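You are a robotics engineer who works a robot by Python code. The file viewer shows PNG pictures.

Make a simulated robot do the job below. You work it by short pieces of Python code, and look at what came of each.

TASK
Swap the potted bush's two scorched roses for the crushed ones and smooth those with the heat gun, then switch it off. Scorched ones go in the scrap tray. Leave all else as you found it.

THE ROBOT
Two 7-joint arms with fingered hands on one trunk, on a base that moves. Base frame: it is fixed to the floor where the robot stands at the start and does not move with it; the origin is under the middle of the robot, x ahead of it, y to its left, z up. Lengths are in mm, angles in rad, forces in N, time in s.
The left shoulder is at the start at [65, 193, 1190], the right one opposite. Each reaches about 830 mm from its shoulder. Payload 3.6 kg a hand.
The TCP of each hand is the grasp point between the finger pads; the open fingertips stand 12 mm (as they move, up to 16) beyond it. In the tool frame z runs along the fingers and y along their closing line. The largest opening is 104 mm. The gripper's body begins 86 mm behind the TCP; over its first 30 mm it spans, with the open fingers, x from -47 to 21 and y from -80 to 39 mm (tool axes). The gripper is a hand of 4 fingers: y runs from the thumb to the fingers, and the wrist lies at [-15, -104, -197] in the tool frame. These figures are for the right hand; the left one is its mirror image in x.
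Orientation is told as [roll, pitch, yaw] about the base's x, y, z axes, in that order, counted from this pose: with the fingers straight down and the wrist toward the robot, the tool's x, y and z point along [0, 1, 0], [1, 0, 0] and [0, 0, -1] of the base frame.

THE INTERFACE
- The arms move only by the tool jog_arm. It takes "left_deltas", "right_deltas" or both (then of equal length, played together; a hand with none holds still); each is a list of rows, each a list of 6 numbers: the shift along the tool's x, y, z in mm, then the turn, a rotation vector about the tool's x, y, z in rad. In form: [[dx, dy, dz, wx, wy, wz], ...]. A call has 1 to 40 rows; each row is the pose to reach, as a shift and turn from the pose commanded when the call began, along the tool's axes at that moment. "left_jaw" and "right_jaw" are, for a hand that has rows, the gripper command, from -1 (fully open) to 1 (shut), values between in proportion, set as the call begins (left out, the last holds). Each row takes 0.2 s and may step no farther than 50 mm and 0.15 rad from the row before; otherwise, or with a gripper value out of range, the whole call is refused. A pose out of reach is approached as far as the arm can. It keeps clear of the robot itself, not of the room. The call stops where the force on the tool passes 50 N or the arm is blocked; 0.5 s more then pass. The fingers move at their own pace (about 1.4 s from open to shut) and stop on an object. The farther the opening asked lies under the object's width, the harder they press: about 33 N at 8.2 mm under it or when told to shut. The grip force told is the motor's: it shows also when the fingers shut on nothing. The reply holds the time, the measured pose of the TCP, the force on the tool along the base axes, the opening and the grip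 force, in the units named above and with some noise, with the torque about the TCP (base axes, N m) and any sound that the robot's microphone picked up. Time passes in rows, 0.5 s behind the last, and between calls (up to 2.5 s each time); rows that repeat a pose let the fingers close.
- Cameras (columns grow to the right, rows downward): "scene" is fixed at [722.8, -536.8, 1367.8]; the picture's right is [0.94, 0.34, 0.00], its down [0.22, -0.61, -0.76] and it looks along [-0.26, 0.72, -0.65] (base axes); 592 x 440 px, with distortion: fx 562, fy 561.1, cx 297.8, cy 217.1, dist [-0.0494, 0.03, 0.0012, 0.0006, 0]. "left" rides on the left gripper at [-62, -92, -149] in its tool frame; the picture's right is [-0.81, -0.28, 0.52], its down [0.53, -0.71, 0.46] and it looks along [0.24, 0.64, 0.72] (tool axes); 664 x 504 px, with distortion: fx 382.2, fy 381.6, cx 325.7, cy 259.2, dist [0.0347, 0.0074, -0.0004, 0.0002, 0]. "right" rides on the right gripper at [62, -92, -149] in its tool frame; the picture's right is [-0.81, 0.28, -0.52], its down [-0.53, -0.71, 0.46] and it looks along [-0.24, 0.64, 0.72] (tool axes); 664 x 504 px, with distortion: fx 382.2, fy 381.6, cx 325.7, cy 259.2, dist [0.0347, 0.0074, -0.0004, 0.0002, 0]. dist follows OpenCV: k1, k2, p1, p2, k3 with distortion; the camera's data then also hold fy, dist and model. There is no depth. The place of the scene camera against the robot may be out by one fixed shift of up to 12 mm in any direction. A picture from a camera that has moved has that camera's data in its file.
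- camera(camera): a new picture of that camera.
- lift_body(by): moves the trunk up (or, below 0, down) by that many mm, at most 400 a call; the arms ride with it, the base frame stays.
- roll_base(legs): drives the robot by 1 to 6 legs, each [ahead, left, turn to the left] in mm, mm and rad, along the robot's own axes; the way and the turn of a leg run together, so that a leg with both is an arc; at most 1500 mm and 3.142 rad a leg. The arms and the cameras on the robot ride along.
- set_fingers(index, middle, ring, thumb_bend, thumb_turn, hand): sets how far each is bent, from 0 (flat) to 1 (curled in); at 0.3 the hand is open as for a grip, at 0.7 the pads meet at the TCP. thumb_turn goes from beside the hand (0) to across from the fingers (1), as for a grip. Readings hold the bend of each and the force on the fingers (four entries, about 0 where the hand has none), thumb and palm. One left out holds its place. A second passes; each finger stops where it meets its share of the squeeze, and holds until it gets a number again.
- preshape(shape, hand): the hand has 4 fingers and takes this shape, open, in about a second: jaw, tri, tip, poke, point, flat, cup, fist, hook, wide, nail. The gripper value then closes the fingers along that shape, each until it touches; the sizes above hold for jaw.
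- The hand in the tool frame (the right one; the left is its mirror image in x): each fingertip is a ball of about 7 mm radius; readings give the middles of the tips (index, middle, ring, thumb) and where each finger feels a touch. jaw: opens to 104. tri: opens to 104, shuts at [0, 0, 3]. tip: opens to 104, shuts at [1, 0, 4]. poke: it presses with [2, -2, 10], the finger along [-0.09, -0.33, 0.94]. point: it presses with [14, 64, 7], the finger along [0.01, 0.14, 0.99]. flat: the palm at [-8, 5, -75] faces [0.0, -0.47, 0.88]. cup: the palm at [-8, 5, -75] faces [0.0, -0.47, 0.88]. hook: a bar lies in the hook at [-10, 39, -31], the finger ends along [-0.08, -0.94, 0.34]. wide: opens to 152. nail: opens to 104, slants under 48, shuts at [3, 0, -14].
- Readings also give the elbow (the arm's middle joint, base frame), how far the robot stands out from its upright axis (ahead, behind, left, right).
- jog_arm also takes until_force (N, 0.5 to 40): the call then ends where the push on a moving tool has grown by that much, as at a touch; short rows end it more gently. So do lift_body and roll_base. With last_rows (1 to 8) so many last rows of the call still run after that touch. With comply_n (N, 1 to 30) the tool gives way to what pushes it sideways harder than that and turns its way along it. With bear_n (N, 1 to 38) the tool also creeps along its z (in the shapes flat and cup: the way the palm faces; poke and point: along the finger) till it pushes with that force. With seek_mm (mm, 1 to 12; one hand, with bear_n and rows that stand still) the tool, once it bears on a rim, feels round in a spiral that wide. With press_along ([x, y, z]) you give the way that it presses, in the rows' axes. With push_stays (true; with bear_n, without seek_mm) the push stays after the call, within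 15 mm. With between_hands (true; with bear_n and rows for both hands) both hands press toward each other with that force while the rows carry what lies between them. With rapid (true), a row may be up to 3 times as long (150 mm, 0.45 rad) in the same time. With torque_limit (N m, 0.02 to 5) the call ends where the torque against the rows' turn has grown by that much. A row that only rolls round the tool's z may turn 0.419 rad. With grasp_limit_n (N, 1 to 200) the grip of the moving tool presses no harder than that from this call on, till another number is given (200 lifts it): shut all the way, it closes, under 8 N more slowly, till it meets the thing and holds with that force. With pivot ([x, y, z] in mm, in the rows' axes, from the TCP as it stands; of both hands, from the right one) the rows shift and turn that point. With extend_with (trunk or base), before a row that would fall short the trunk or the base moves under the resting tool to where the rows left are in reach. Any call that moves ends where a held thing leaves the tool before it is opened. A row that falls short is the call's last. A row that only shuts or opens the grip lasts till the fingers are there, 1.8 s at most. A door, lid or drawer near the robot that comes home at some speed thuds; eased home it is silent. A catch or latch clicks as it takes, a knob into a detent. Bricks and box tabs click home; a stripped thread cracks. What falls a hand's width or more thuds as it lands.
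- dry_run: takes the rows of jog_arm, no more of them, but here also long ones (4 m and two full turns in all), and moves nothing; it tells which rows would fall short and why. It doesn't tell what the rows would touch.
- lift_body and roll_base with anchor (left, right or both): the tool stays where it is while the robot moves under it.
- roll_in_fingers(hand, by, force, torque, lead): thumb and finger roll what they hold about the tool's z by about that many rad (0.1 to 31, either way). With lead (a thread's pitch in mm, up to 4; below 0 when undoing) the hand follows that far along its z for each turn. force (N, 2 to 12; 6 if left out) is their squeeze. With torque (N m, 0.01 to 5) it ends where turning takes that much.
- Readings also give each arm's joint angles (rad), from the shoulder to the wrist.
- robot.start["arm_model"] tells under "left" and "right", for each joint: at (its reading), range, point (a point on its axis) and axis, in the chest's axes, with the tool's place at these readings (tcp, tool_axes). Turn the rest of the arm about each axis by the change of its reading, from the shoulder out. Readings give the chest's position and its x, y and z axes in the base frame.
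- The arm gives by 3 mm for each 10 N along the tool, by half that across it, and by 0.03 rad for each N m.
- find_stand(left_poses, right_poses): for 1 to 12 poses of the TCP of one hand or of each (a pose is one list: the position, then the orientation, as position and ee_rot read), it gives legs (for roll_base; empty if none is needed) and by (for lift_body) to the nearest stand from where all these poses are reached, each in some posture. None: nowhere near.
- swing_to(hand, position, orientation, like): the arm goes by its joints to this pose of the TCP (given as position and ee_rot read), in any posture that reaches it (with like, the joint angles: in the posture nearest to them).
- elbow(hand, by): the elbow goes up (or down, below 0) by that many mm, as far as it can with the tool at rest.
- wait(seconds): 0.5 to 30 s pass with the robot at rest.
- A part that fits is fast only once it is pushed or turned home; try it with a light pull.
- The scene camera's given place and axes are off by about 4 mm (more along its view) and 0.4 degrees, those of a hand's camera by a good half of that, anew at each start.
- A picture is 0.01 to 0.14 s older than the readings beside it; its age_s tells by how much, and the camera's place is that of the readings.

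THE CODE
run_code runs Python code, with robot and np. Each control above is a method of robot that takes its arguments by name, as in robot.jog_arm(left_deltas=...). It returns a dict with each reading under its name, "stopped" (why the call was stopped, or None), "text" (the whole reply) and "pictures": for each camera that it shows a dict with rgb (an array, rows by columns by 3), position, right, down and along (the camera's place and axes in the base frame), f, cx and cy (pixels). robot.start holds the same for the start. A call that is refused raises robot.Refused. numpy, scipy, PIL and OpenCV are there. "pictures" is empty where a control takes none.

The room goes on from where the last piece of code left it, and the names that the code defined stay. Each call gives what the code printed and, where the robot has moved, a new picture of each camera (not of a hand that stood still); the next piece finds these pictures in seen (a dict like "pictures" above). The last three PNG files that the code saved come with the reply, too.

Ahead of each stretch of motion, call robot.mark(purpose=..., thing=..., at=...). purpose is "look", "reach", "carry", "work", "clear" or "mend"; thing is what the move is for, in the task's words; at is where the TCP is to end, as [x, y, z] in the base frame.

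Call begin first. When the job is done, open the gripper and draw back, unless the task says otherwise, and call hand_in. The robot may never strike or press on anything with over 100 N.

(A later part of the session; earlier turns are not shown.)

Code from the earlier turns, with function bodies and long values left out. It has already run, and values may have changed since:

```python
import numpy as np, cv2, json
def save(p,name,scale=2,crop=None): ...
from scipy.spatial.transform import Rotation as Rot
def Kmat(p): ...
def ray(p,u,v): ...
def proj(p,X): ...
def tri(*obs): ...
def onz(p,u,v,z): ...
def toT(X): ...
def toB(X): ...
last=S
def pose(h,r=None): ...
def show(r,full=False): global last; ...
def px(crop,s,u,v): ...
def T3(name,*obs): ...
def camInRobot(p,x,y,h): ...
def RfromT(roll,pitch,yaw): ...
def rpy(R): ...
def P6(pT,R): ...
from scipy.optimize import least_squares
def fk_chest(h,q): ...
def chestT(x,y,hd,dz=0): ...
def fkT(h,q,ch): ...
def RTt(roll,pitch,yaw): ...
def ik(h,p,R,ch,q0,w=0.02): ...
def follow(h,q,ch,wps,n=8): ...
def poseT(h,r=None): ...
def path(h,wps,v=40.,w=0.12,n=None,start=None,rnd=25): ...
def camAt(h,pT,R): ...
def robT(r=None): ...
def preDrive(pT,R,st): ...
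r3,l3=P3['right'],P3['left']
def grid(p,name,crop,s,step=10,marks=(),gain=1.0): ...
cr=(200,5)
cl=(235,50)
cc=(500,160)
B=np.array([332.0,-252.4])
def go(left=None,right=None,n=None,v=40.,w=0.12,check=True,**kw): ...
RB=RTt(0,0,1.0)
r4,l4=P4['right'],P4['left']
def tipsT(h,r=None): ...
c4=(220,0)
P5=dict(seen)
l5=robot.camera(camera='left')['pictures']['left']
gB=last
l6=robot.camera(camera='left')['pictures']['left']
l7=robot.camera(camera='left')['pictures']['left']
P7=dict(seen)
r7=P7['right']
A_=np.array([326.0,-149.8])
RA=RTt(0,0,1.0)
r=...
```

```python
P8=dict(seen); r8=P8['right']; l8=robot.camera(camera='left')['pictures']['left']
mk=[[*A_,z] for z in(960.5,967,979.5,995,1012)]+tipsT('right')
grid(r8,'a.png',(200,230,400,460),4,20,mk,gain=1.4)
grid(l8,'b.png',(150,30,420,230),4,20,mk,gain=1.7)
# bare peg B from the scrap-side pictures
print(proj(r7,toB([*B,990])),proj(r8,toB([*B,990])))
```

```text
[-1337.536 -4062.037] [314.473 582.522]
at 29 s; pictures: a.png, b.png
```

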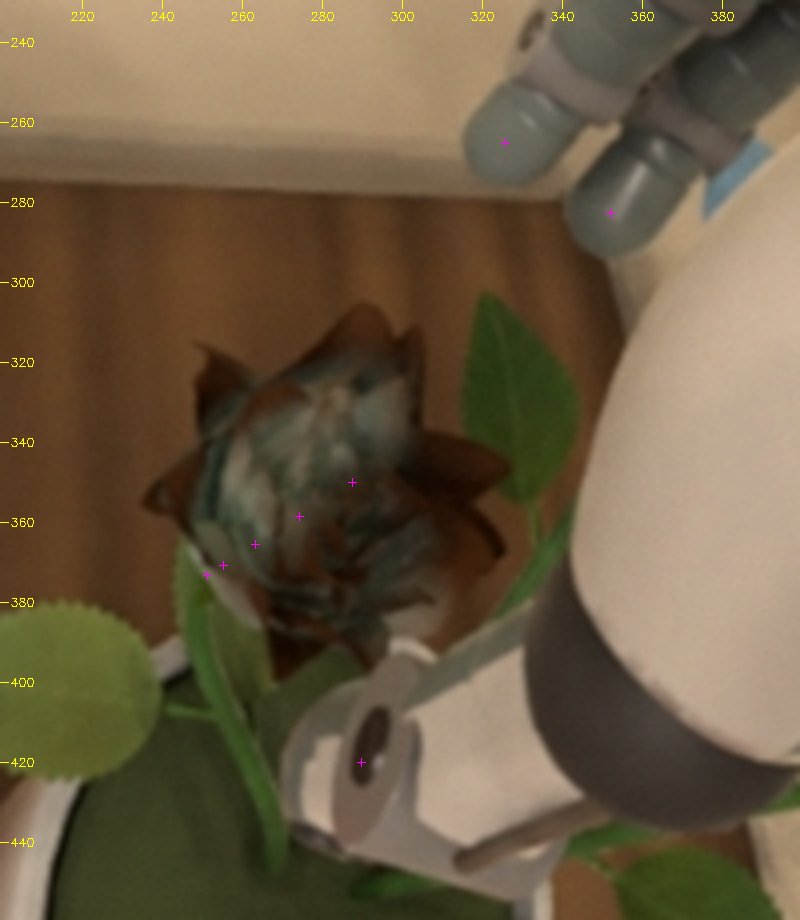

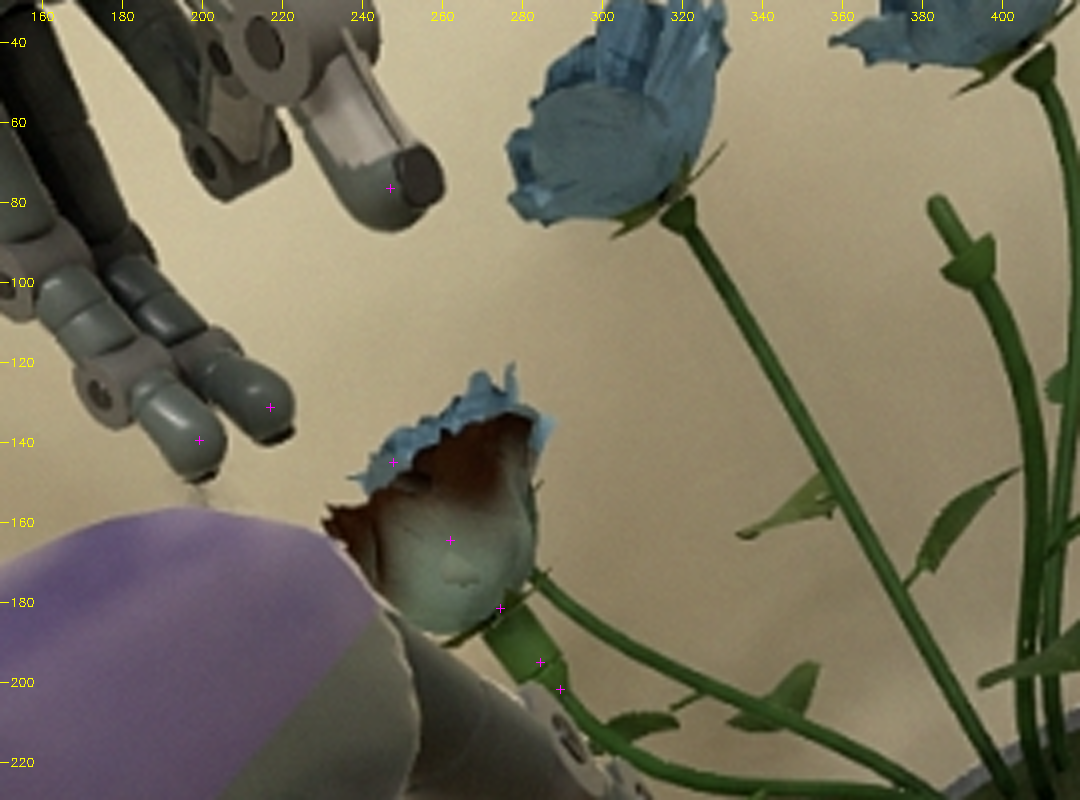

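```python
robot.mark(purpose='reach',thing='scorched rose (left one)',at=list(toB([*A_,1000])))
r=go(right=[([325.5,-149.5,1000],RA)],v=15,until_force=3)
r=robot.jog_arm(right_deltas=[[0]*6]*2,right_jaw=1,grasp_limit_n=10); show(r); print(r['right_fingertips'],r['right_finger forces']); gA=r
l9=robot.camera(camera='left')['pictures']['left']; r9=r['pictures']['right']
robot.mark(purpose='work',thing='scorched rose (left one): pull it off its stem',at=list(toB([*A_,1012])))
r=robot.jog_arm(right_deltas=[[0,0,-z,0,0,0] for z in(1.5,3,5,7,10,13)],until_force=8); show(r); print(r['right_fingertips'],r['right_finger forces'])
l10=robot.camera(camera='left')['pictures']['left']
grid(l9,'a.png',(190,80,340,230),6,20,tipsT('right',gA),gain=1.7)
grid(l10,'b.png',(190,80,340,230),6,20,tipsT('right'),gain=1.7)
```

```text
t 31.4 stopped None
left T [ 198.  -178.6  906.4] rot [-0.003 -0.62   0.144] F_T [0.1 0.4 0.5] open 103.7 grip 0.0 elb [-273. -148.  908.]
right T [ 326.6 -150.4 1000.1] rot [-0.001  0.     0.996] F_T [-0.4  0.1 -0.5] open 68.8 grip 0.1 elb [ 157. -506. 1190.]
t 34.2 stopped None
left T [ 198.1 -178.4  906.3] rot [-0.003 -0.62   0.144] F_T [ 0.7 -1.1 -0.9] open 103.7 grip 0.0 elb [-273. -148.  908.]
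right T [ 326.3 -148.6  998.2] rot [-0.001  0.002  0.996] F_T [-0.3 -0.5  0.3] open 41.0 grip 9.6 elb [ 159. -508. 1188.]
[[9.3, 30.3, 3.2], [-9.3, 25.7, 4.1], [-25.3, -4.5, -64.9], [0.4, -26.9, 3.3]] [4.6, 5.1, 0.0, 0.0, 9.6, 0.0]
Traceback (most recent call last):
  File "code24", line 5, in <module>
    l9=robot.camera(camera='left')['pictures']['left']; r9=r['pictures']['right']
                                                           ~~~~~~~~~~~~~^^^^^^^^^
KeyError: 'right'
at 34 s; pictures: scene, right
```

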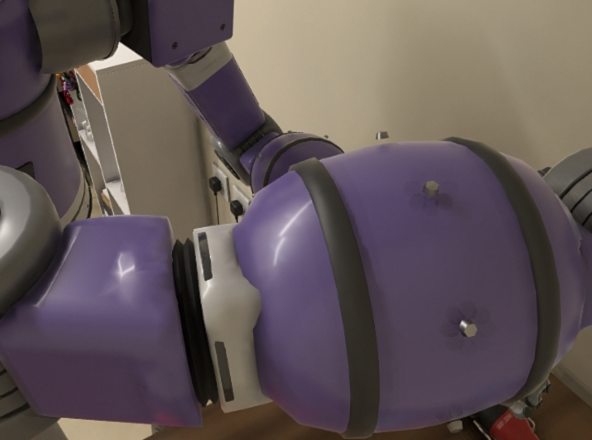

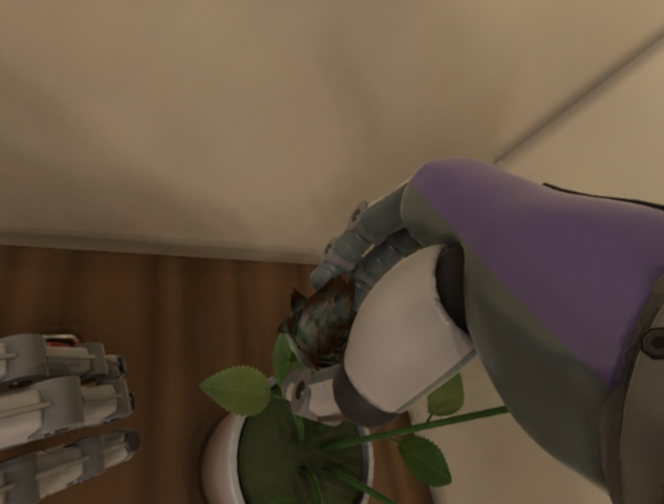

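```python
r9=seen['right']
robot.mark(purpose='work',thing='scorched rose (left one): pull it off its stem',at=list(toB([*A_,1012])))
r=robot.jog_arm(right_deltas=[[0,0,-z,0,0,0] for z in(1.5,3,5,7,10,13)],until_force=8); show(r); print(r['right_fingertips'],r['right_finger forces'])
l10=robot.camera(camera='left')['pictures']['left']
grid(l9,'a.png',(190,80,340,230),6,20,tipsT('right',gA),gain=1.7)
grid(l10,'b.png',(190,80,340,230),6,20,tipsT('right'),gain=1.7)
```

```text
t 36.6 stopped None
left T [ 198.  -178.6  906.3] rot [-0.003 -0.62   0.144] F_T [ 0.5 -0.1  1.3] open 103.7 grip 0.0 elb [-273. -148.  908.]
right T [ 326.7 -148.9 1013. ] rot [0.001 0.001 0.995] F_T [-1.1 -0.1 -0.6] open 40.5 grip 10.0 elb [ 154. -503. 1195.]
  >> heard: pop
[[9.3, 30.3, 3.2], [-9.3, 25.7, 4.1], [-25.3, -4.5, -64.9], [-0.1, -27.3, 3.4]] [3.8, 4.7, 0.1, 0.1, 8.3, 0.1]
at 37 s; pictures: scene, right, a.png, b.png
```

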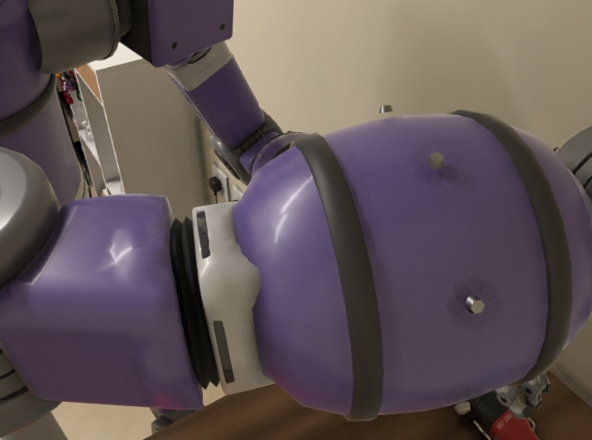

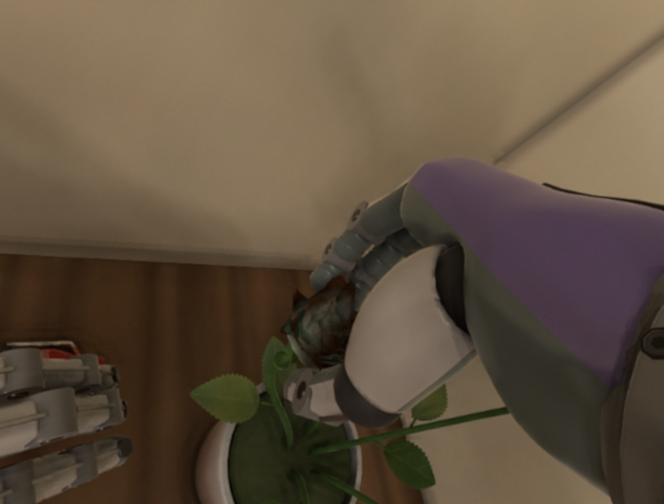

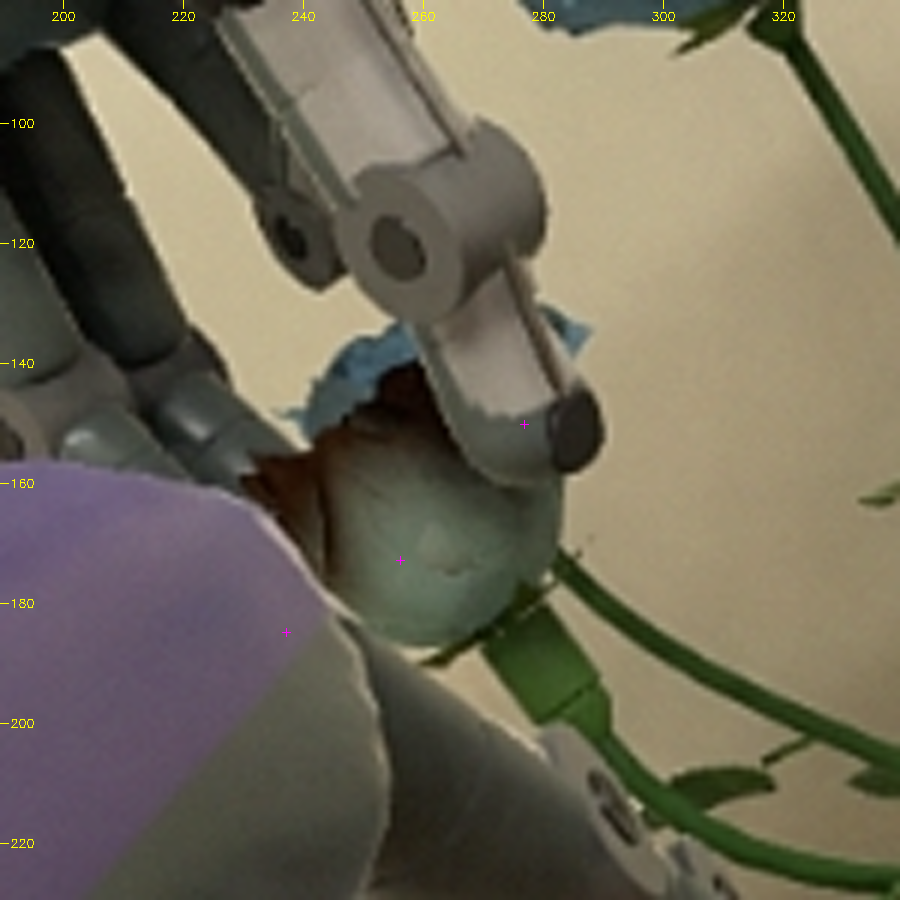

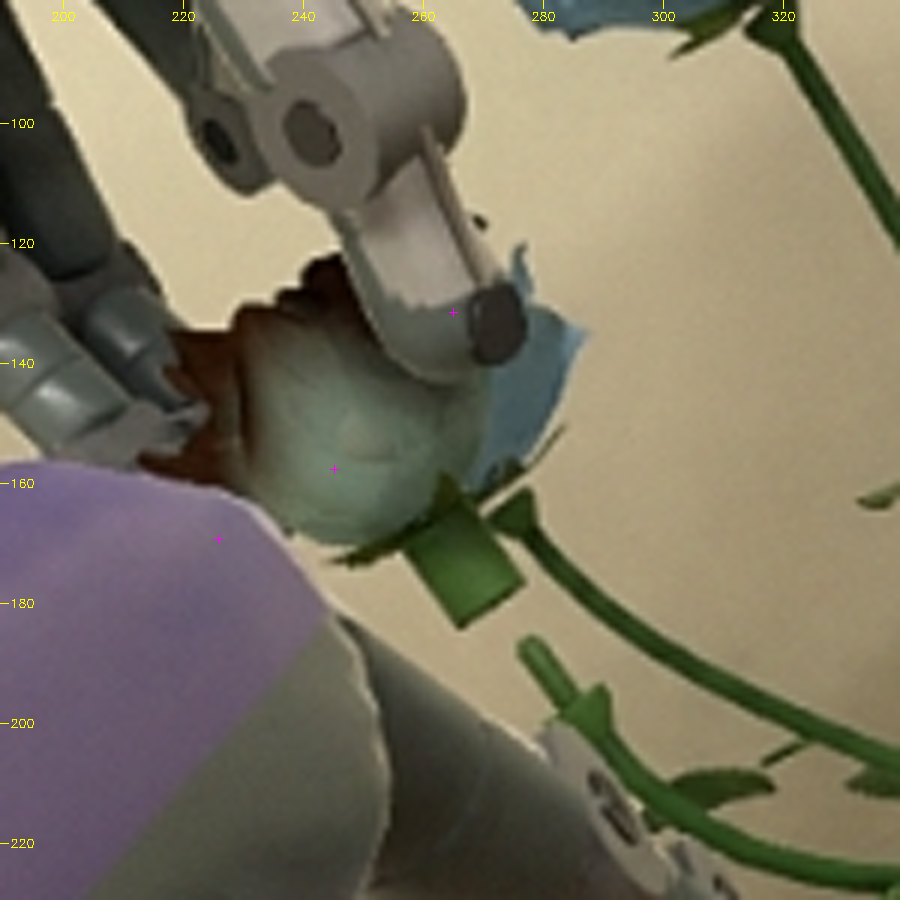

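```python
r10=seen['right']; g10=last
robot.mark(purpose='carry',thing='scorched rose to the scrap tray',at=list(toB([170,-562,828])))
r=go(right=[([322,-152,1042],RA),([255,-300,1040],RTt(0,0,0.8)),([175,-560,905],RTt(0,0,0.2)),([170,-562,828],RTt(0,0,0.15))],v=44)
if r:
    r11=robot.camera(camera='right')['pictures']['right']
    robot.mark(purpose='clear',thing='scorched rose in the scrap tray',at=list(toB([175,-560,900])))
    r=robot.jog_arm(right_deltas=[[0]*6],right_jaw=-0.2); show(r)
l11=robot.camera(camera='left')['pictures']['left']
grid(r10,'a.png',(255,325,325,395),12,10,[[*A_,966.5],[*A_,977]],gain=1.8)
grid(r7,'b.png',(80,0,330,125),5,20,[[376.6,-368.4,779]],gain=1.4)
```

```text
NOT RUN: right hand would fall short: row 13, 14, 16 (row 13: joint 4 at its end (1 is at the shoulder); short by 34.0 mm and 0.07 rad; another posture of the arm reaches the last pose; with extend_with the robot looks for a place from which the rows are in reach)
right fingertips at the last pose, as now bent (base frame): [[560.0, -505.0, 822.0], [548.0, -519.0, 822.0], [513.0, -519.0, 891.0], [505.0, -486.0, 823.0]]
at 37 s; pictures: scene, a.png, b.png
```

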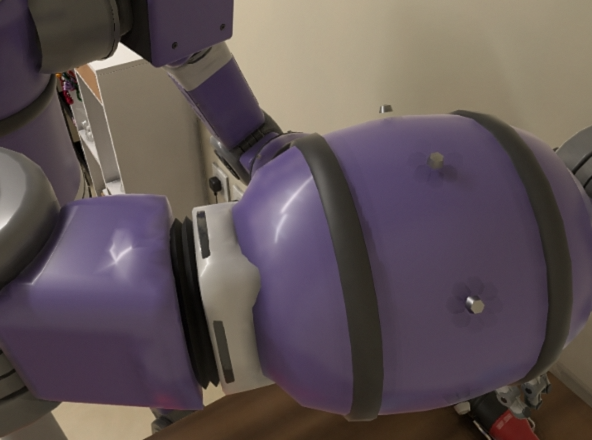

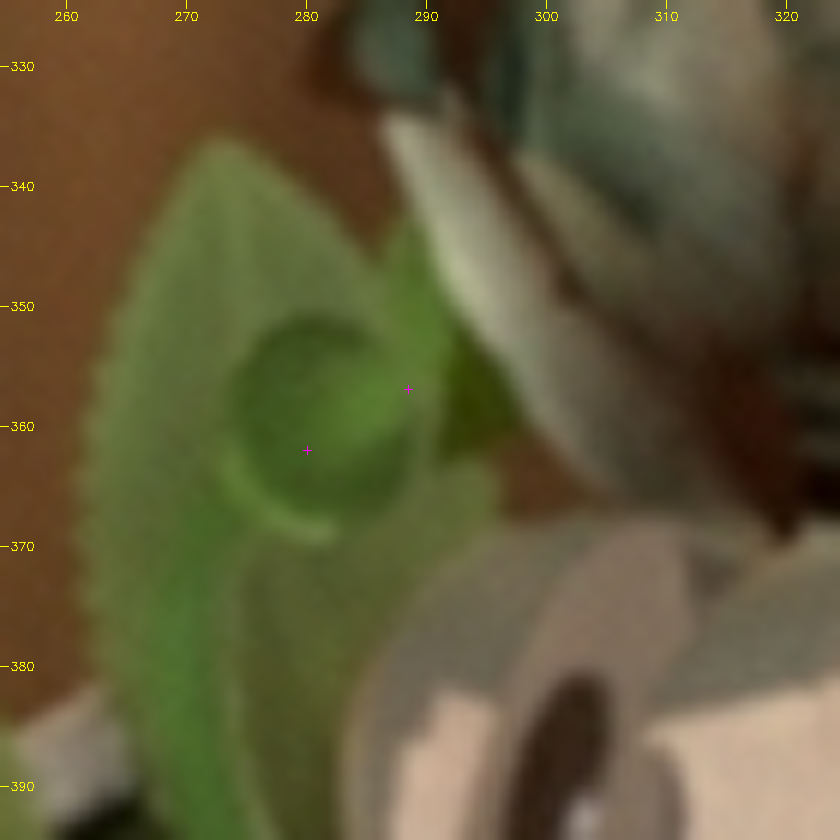

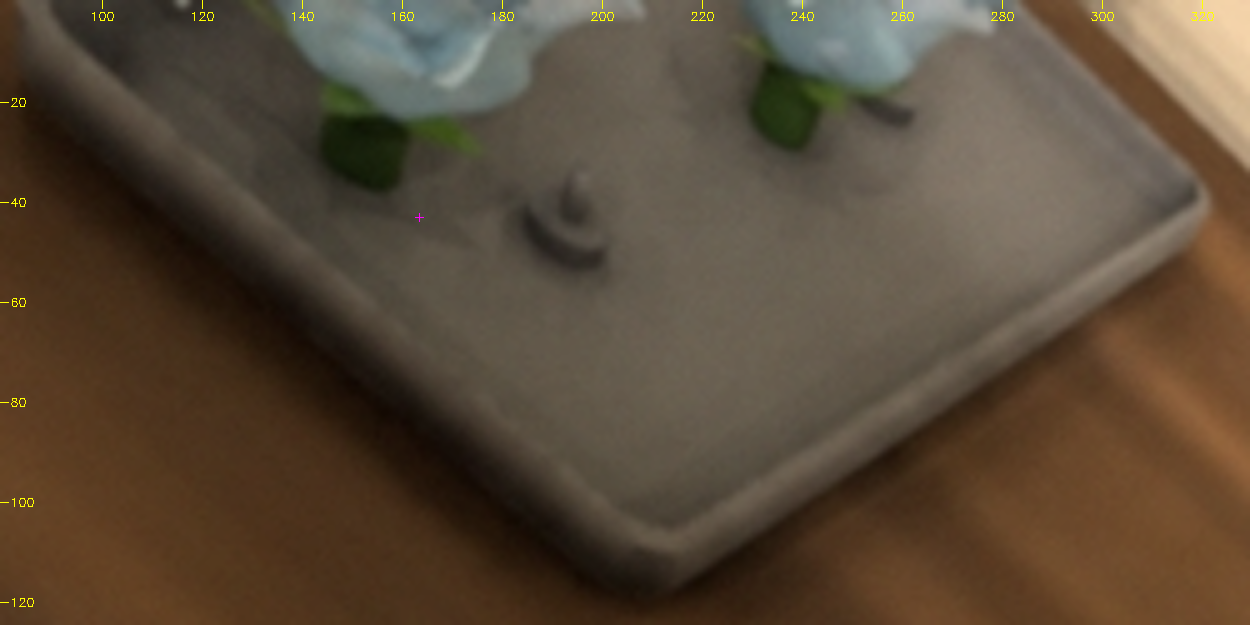

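```python
for tx,ya in((190,0.45),(200,0.5),(210,0.5)):
    wp=[([322,-152,1042],RA),([265,-300,1040],RTt(0,0,0.85)),([tx+15,-545,900],RTt(0,0,ya+0.05)),([tx,-555,832],RTt(0,0,ya))]
    d=robot.dry_run(right_deltas=path('right',wp,v=44))
    print(tx,d['text'][:150])
    if 'every row is in reach' in d['text']: break
robot.mark(purpose='carry',thing='scorched rose to the scrap tray',at=list(toB(wp[-1][0])))
r=go(right=wp,v=44)
```

```text
190 every row is in reach
right fingertips at the last pose, as now bent (base frame): [[581.0, -502.0, 826.0], [573.0, -519.0, 826.0], [539.0, -529.0, 89
t 40.1 stopped None
left T [ 198.1 -178.6  906.5] rot [-0.003 -0.62   0.144] F_T [ 0.3  0.3 -0.6] open 103.7 grip 0.1 elb [-273. -148.  908.]
right T [ 191.3 -557.8  828.7] rot [-0.001 -0.007  0.456] F_T [-1.   0.6 -0.2] open 38.9 grip 9.5 elb [  84. -886. 1136.]
at 40 s; pictures: scene, right
```

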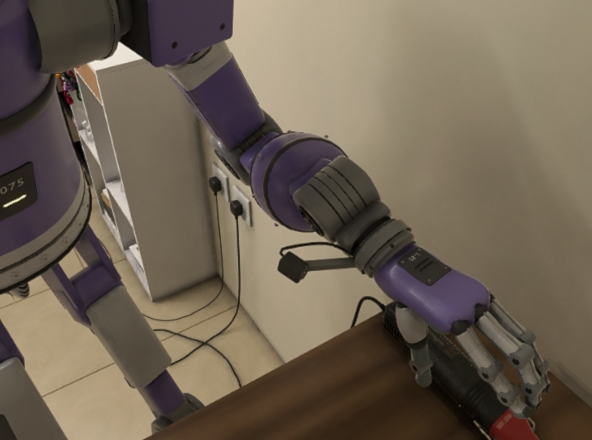

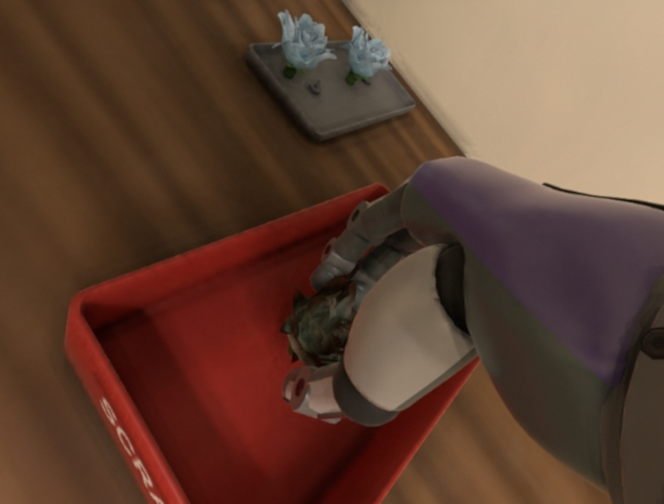

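```python
r11=seen['right']
grid(r11,'a.png',(245,0,425,145),6,20,gain=1.3)
grid(l11,'b.png',(550,110,664,260),7,20,gain=1.8)
grid(r3,'c.png',(280,265,400,375),8,20,gain=1.4)
```

```text
at 40 s; pictures: a.png, b.png, c.png
```

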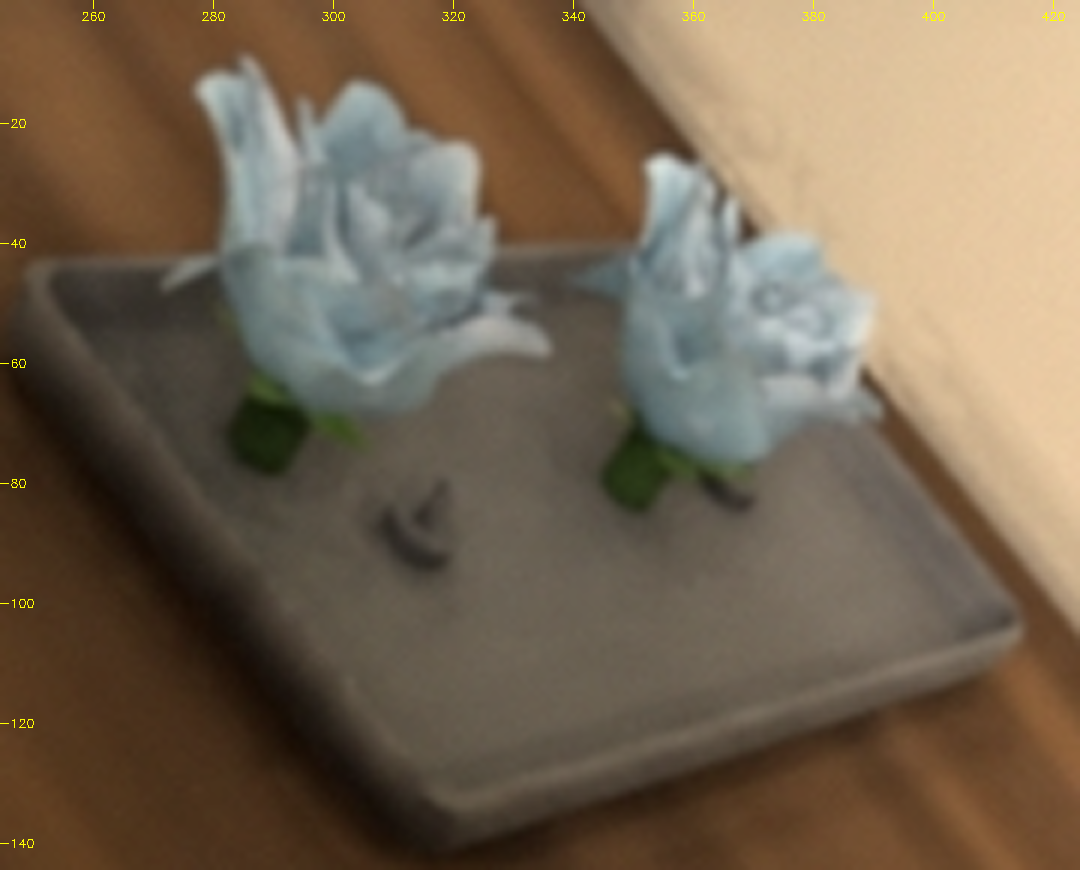

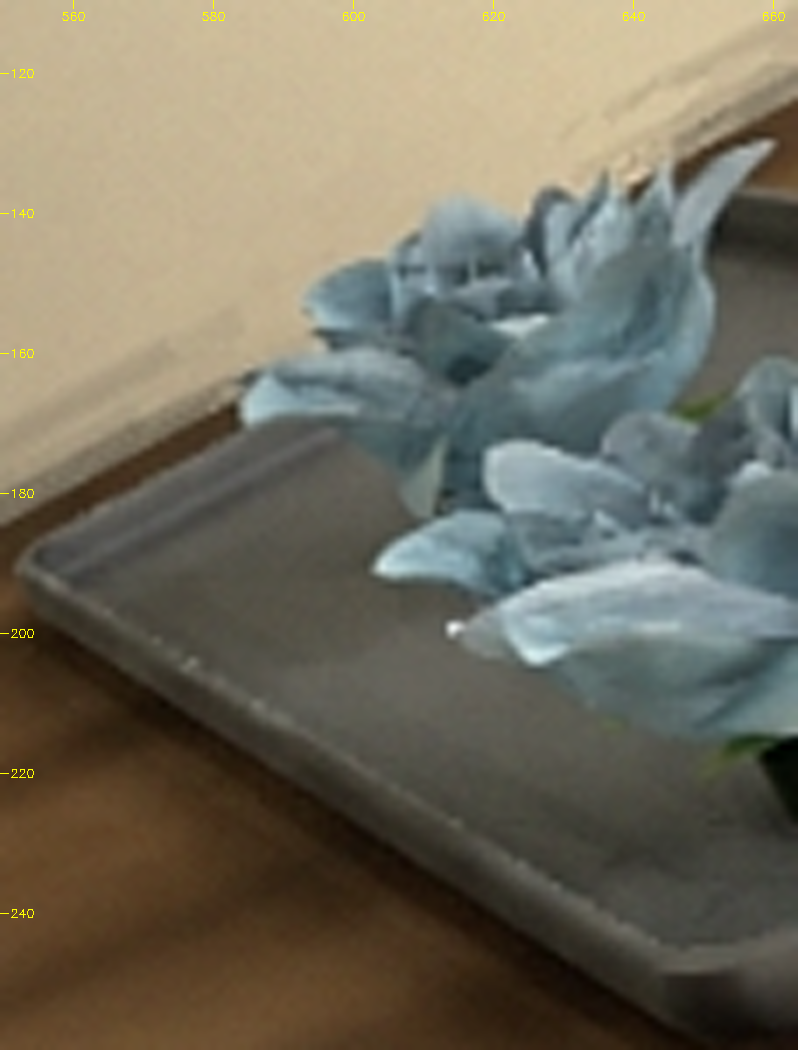

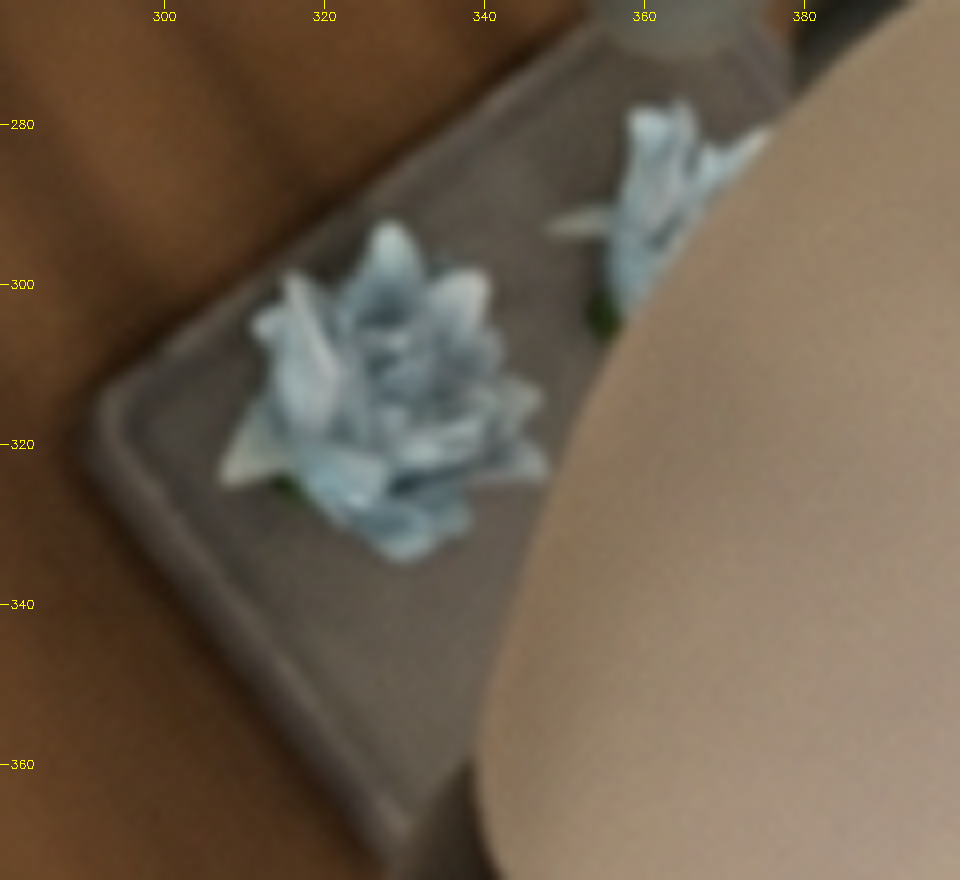

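```python
c11=(245,0); c7=(80,0); c3=(280,265)
c1=T3('c1 base',(r11,*px(c11,6,260,448)),(r7,*px(c7,5,360,162)),(l3,*px(cc,7,668,645)))
c2=T3('c2 base',(r11,*px(c11,6,628,489)),(r7,*px(c7,5,781,127)),(r3,*px(c3,8,604,318)))
T3('peg1 top',(r11,*px(c11,6,441,486)),(r7,*px(c7,5,580,178)))
T3('peg1 base',(r11,*px(c11,6,420,530)),(r7,*px(c7,5,568,225)),(l3,*px(cc,7,762,505)))
T3('tray FL',(r11,*px(c11,6,35,268)),(l3,*px(cc,7,505,785)),(r3,*px(c3,8,108,408)),(l11,*px((550,110),7,685,965)))
T3('tray FR',(r11,*px(c11,6,450,800)),(r7,*px(c7,5,665,535)))
T3('c1 spike',(r11,*px(c11,6,163,288)),(r3,*px(c3,8,222,484)),(l3,*px(cc,7,635,587)))
T3('c2 spike',(r11,*px(c11,6,570,281)),(r3,*px(c3,8,548,228)),(l11,*px((550,110),7,425,518)))
mk=[[c1[0],c1[1],c1[2]+z] for z in(0,12.5,28,45)]+[[c2[0],c2[1],c2[2]+z] for z in(0,12.5,28,45)]
grid(r11,'a.png',(245,0,425,145),6,20,mk,gain=1.3)
grid(l3,'b.png',(500,160,664,290),7,20,mk,gain=1.6)
grid(r3,'c.png',(280,265,400,375),8,20,mk,gain=1.4)
```

```text
c1 base [ 367.  -366.   786.3] [2.1, 1.7, 2.7]
c2 base [ 448.6 -381.5  786.4] [2.4, 0.7, 1.9]
peg1 top [ 378.6 -388.9  801.5] [0.8, 0.8]
peg1 base [ 384.4 -386.4  788.9] [1.6, 1.6, 2.3]
tray FL [ 340.4 -339.3  791.9] [3.0, 2.3, 1.3, 2.0]
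tray FR [ 346.5 -431.6  790.7] [1.3, 1.3]
c1 spike [ 339.5 -359.7  807.3] [2.6, 0.9, 2.7]
c2 spike [ 429.6 -361.6  808.8] [3.1, 2.3, 2.0]
at 40 s; pictures: a.png, b.png, c.png
```

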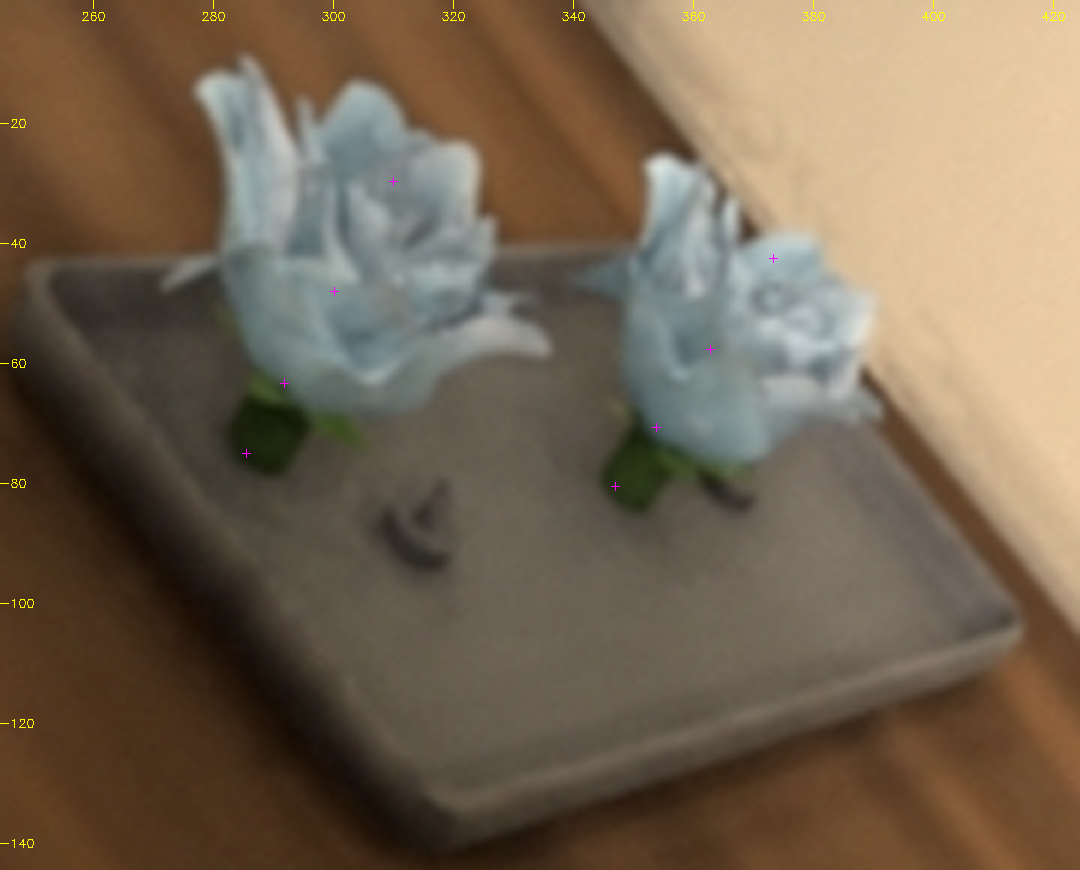

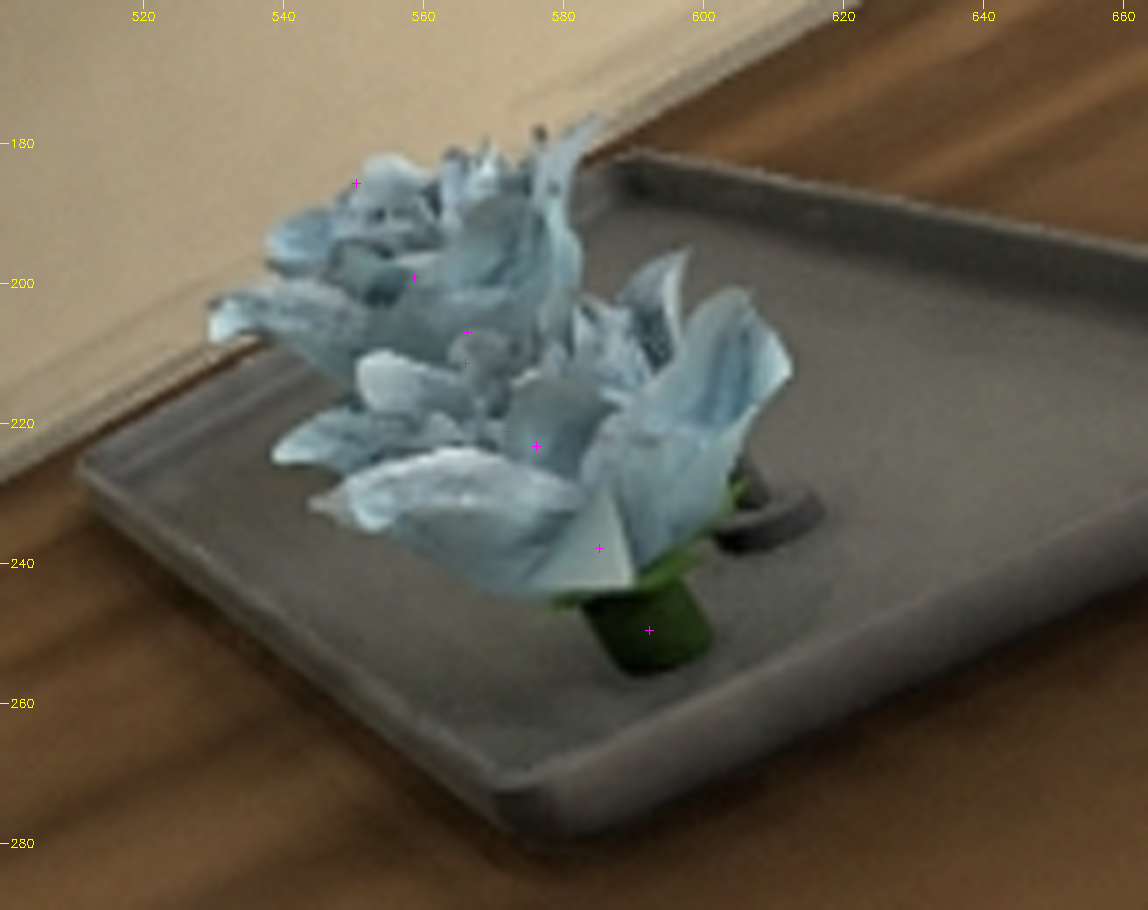

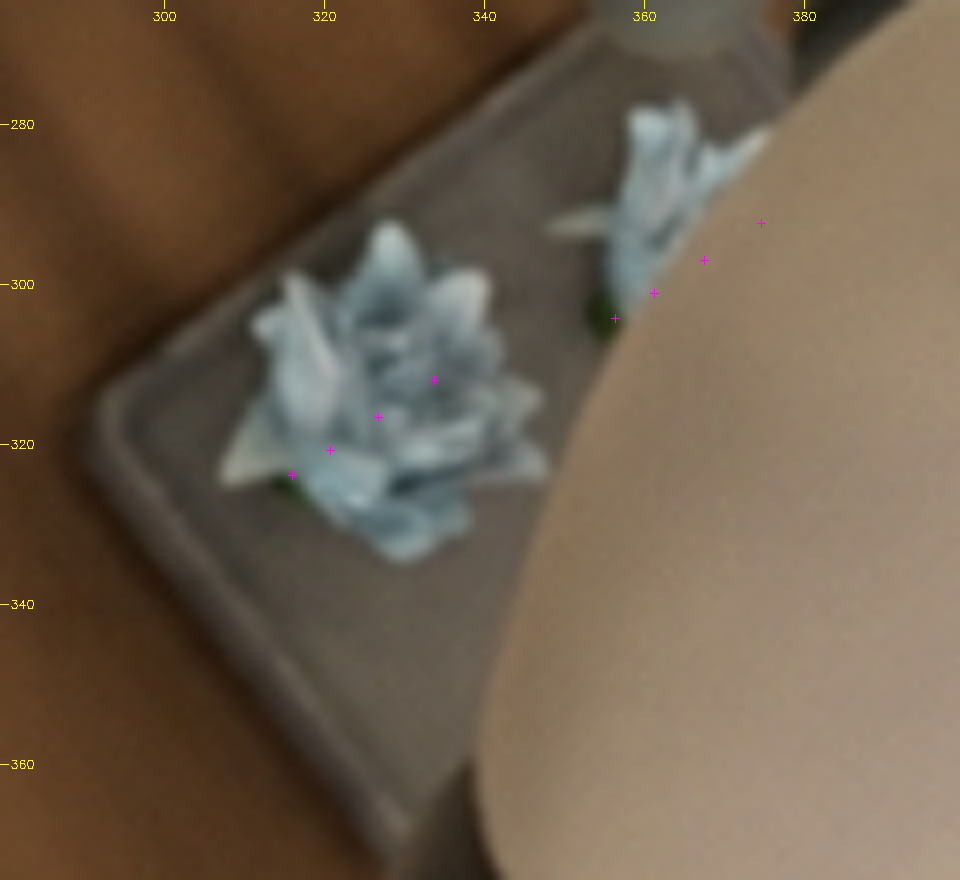

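```python
robot.mark(purpose='clear',thing='scorched rose in the scrap tray',at=list(toB([200,-550,890])))
r=robot.jog_arm(right_deltas=[[0]*6],right_jaw=-0.15); show(r)
RC=RTt(0,0,0.8)
robot.mark(purpose='reach',thing='crushed rose (near one)',at=list(toB([367,-366,819])))
r=go(right=[([200,-553,885],RTt(0,0,0.5)),([290,-460,900],RTt(0,0,0.7)),([345,-392,872],RC)],v=42,right_jaw=-0.35)
r12=robot.camera(camera='right')['pictures']['right']; l12=robot.camera(camera='left')['pictures']['left']
grid(r12,'a.png',(220,220,420,420),5,20,mk+tipsT('right'),gain=1.3)
```

```text
t 41.8 stopped None
left T [ 198.  -178.6  906.4] rot [-0.003 -0.62   0.144] F_T [-0.1  0.9  0.6] open 103.7 grip 0.1 elb [-273. -148.  908.]
right T [ 191.3 -557.7  829. ] rot [-0.001 -0.005  0.458] F_T [-0.3  0.  -0.7] open 61.3 grip 0.0 elb [  84. -886. 1136.]
t 43.9 stopped None
left T [ 198.1 -178.6  906.3] rot [-0.003 -0.62   0.144] F_T [ 0.9  0.  -0.6] open 103.7 grip 0.1 elb [-271. -150.  913.]
right T [ 347.6 -389.4  873.7] rot [0.003 0.002 0.795] F_T [-0.3  0.6 -0.5] open 71.7 grip 0.0 elb [ 179. -731. 1158.]
at 44 s; pictures: scene, right, a.png
```

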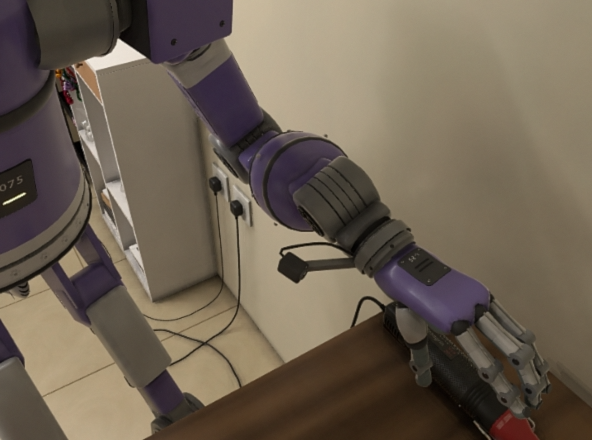

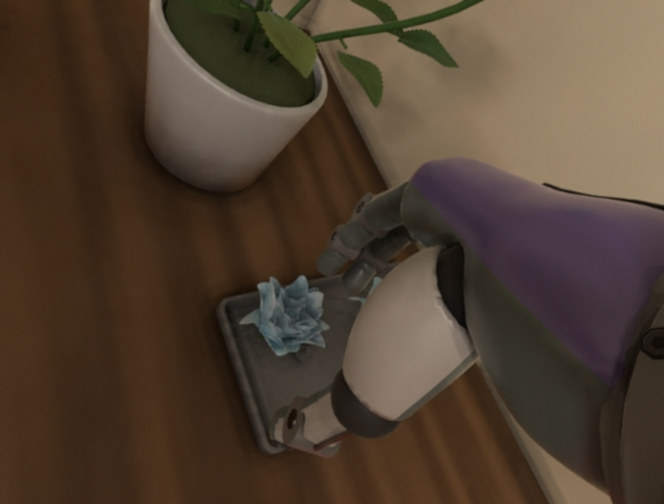

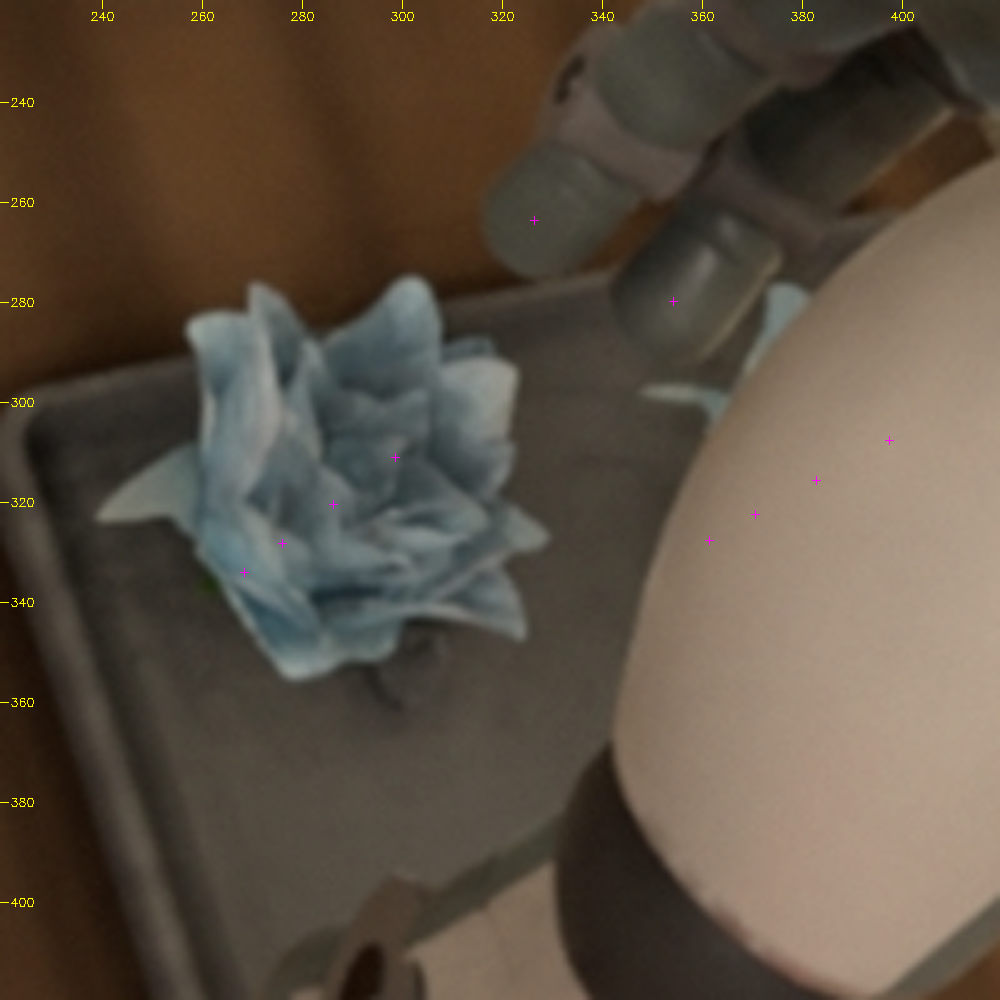

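```python
c12=(220,220); c4r=(190,170); c8r=(200,230); c8l=(150,30)
PIC=dict(r3=('r',r3),r4=('r',r4),r7=('r',r7),r8=('r',r8),r10=('r',r10),r11=('r',r11),r12=('r',r12),l3=('l',l3),l4=('l',l4))
OBS={
'c1':[('r11',px(c11,6,260,448)),('r7',px(c7,5,360,162)),('l3',px(cc,7,668,645))],
'c2':[('r11',px(c11,6,628,489)),('r7',px(c7,5,781,127)),('r3',px(c3,8,604,318))],
'peg1b':[('r11',px(c11,6,420,530)),('r7',px(c7,5,568,225)),('l3',px(cc,7,762,505)),('r12',px(c12,5,410,672)) ][:3],
'c1sp':[('r11',px(c11,6,163,288)),('r3',px(c3,8,222,484)),('l3',px(cc,7,635,587)),('r12',px(c12,5,97,519))],
'c2sp':[('r11',px(c11,6,570,281)),('r3',px(c3,8,548,228)),('l4',px((550,110),7,425,518)),('r12',px(c12,5,642,390))],
'c1sp2':[('r11',px(c11,6,550,353)),('r3',px(c3,8,547,478)),('l3',px(cc,7,690,248)),('r12',px(c12,5,524,636))],
'FL':[('r11',px(c11,6,38,270)),('l3',px(cc,7,505,783)),('r3',px(c3,8,108,408)),('l4',px((550,110),7,685,962)),('r12',px(c12,5,18,415))],
'Bcb':[('r3',px(cr,5,600,885)),('l3',px(cl,5,620,497)),('l4',px(c4,5,874,505))],
'Act':[('r10',(280.8,359.0)),('l4',px((190,80),6,580,708))],
'Acb':[('r3',px(cr,5,238,528)),('l4',px(c4,5,345,1015))],
'bl2':[('r3',px(cr,5,897,402)),('l3',px(cl,5,342,420)),('l4',px(c4,5,497,420))],
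'bl3':[('r3',px(cr,5,1025,780)),('l3',px(cl,5,707,285)),('l4',px(c4,5,945,235))],
'leafA':[('r3',px(cr,5,33,700)),('r4',(164,269.5)),('r8',(177,400)),('r10',(191,397))],
'leafB':[('r3',px(cr,5,645,1125)),('r4',px(c4r,4,270,1105)),('l3',px(cl,5,972,580)),('l4',px((280,0),3,592,359))],
}
g4=None
def corr(p,c,e=np.zeros(3)):
    M=np.stack([p['right'],p['down'],p['along']],1); M=M@Rot.from_rotvec(c[3:]+e).as_matrix()
    q=dict(p); q['position']=np.array(p['position'])+np.stack([p['right'],p['down'],p['along']],1)@c[:3]
    q['right'],q['down'],q['along']=M.T; return q
def tipfrom(p,t):   # fingertip given in the right tool frame, via that picture's camera pose
    Mc=np.array([[-0.809,0.276,-0.519],[-0.534,-0.713,0.455],[-0.244,0.645,0.724]]).T
    R=np.stack([p['right'],p['down'],p['along']],1)@Mc.T
    return p['position']+R@(np.array(t)-[62,-92,-149])
FIX=[('r4',tipfrom(r4,[9.5,42.0,4.2]),px(c4r,4,557,371)),('r4',tipfrom(r4,[-9.0,41.8,3.7]),px(c4r,4,663,440)),
     ('r12',tipfrom(r12,last['right_fingertips'][0]),px(c12,5,548,212)),('r12',tipfrom(r12,last['right_fingertips'][1]),px(c12,5,678,300)),
     ('l4',tipfrom(r4,[9.5,42.0,4.2]),px(c4,5,312,197)),('l4',tipfrom(r4,[-9.0,41.8,3.7]),px(c4,5,390,160))]
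names=list(OBS); pk=list(PIC)
X0=np.array([tri(*[(PIC[k][1],*uv) for k,uv in OBS[n]])[0] for n in names])
def res(x):
    cs={'r':x[:6],'l':x[6:12]}; E=x[12:12+3*len(pk)].reshape(-1,3); X=x[12+3*len(pk):].reshape(-1,3)
    Q={k:corr(PIC[k][1],cs[PIC[k][0]],E[i]) for i,k in enumerate(pk)}
    out=[x[:3]/2,x[3:6]/0.004,x[6:9]/2,x[9:12]/0.004,E.ravel()/0.002]
    for n,Xi in zip(names,X):
        for k,uv in OBS[n]: out.append((proj(Q[k],Xi)-uv)/0.8)
    for k,Xi,uv in FIX: out.append((proj(Q[k],Xi)-uv)/1.3)
    return np.concatenate(out)
s=least_squares(res,np.r_[np.zeros(12+3*len(pk)),X0.ravel()],loss='soft_l1',x_scale='jac')
CR,CL=s.x[:6],s.x[6:12]; print(CR,CL,np.abs(res(s.x)).max(),np.sqrt(np.mean(res(s.x)**2)))
XB={n:toT(X) for n,X in zip(names,s.x[12+3*len(pk):].reshape(-1,3))}
for n in names: print(n,XB[n].round(1))
```

```text
[-1.643  0.032 -0.939 -0.002  0.    -0.003] [-0.422 -0.584  1.113  0.001 -0.002  0.   ] 2.903652597316224 0.6262237363403215
c1 [ 364.4 -365.2  787.1]
c2 [ 445.9 -381.2  786.1]
peg1b [ 381.9 -385.5  789.6]
c1sp [ 336.1 -359.3  809. ]
c2sp [ 425.8 -360.4  809.6]
c1sp2 [ 376.6 -391.   826.3]
FL [ 337.6 -339.   793.8]
Bcb [ 328.6 -252.3  975.1]
Act [ 326.1 -148.7  965.5]
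Acb [ 323.5 -150.2  961.2]
bl2 [ 434.5 -200.4 1029.1]
bl3 [ 425.3 -279.7 1004. ]
leafA [ 287.  -155.3  925.7]
leafB [ 343.4 -290.   931.8]
at 44 s; pictures: none, as the robot has not moved
```

```python
c1=np.array([364.5,-365.2,787.]); c2=np.array([445.9,-381.2,786.5])
robot.mark(purpose='reach',thing='crushed rose (near one)',at=list(toB(c1+[0,0,33])))
r=go(right=[([363.5,-366.5,852],RC),(c1+[0,0,33.5],RC)],v=18)
r13=robot.camera(camera='right')['pictures']['right']; l13=robot.camera(camera='left')['pictures']['left']
p,R=poseT('right'); print(R.T@(c1-p),r['right_fingertips'])
mk1=[c1+[0,0,z] for z in(0,12.5,28,45)]
grid(corr(r13,CR),'a.png',(240,230,420,440),5,20,mk1+tipsT('right'),gain=1.3)
grid(corr(l13,CL),'b.png',(540,90,664,260),6,20,mk1+tipsT('right'),gain=1.8)
```

```text
t 45.4 stopped None
left T [ 198.  -178.5  906.4] rot [-0.003 -0.62   0.144] F_T [ 0.3 -0.8  0.1] open 103.7 grip 0.1 elb [-271. -150.  913.]
right T [ 363.6 -366.3  820.3] rot [-0.006  0.     0.801] F_T [ 0.7  0.  -0.4] open 71.7 grip 0.1 elb [ 182. -690. 1127.]
[ 0.371  1.435 33.298] [[9.6, 41.9, 4.7], [-8.9, 42.0, 3.4], [-25.2, -7.2, -56.1], [0.3, -43.5, 3.0]]
at 45 s; pictures: scene, right, a.png, b.png
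```

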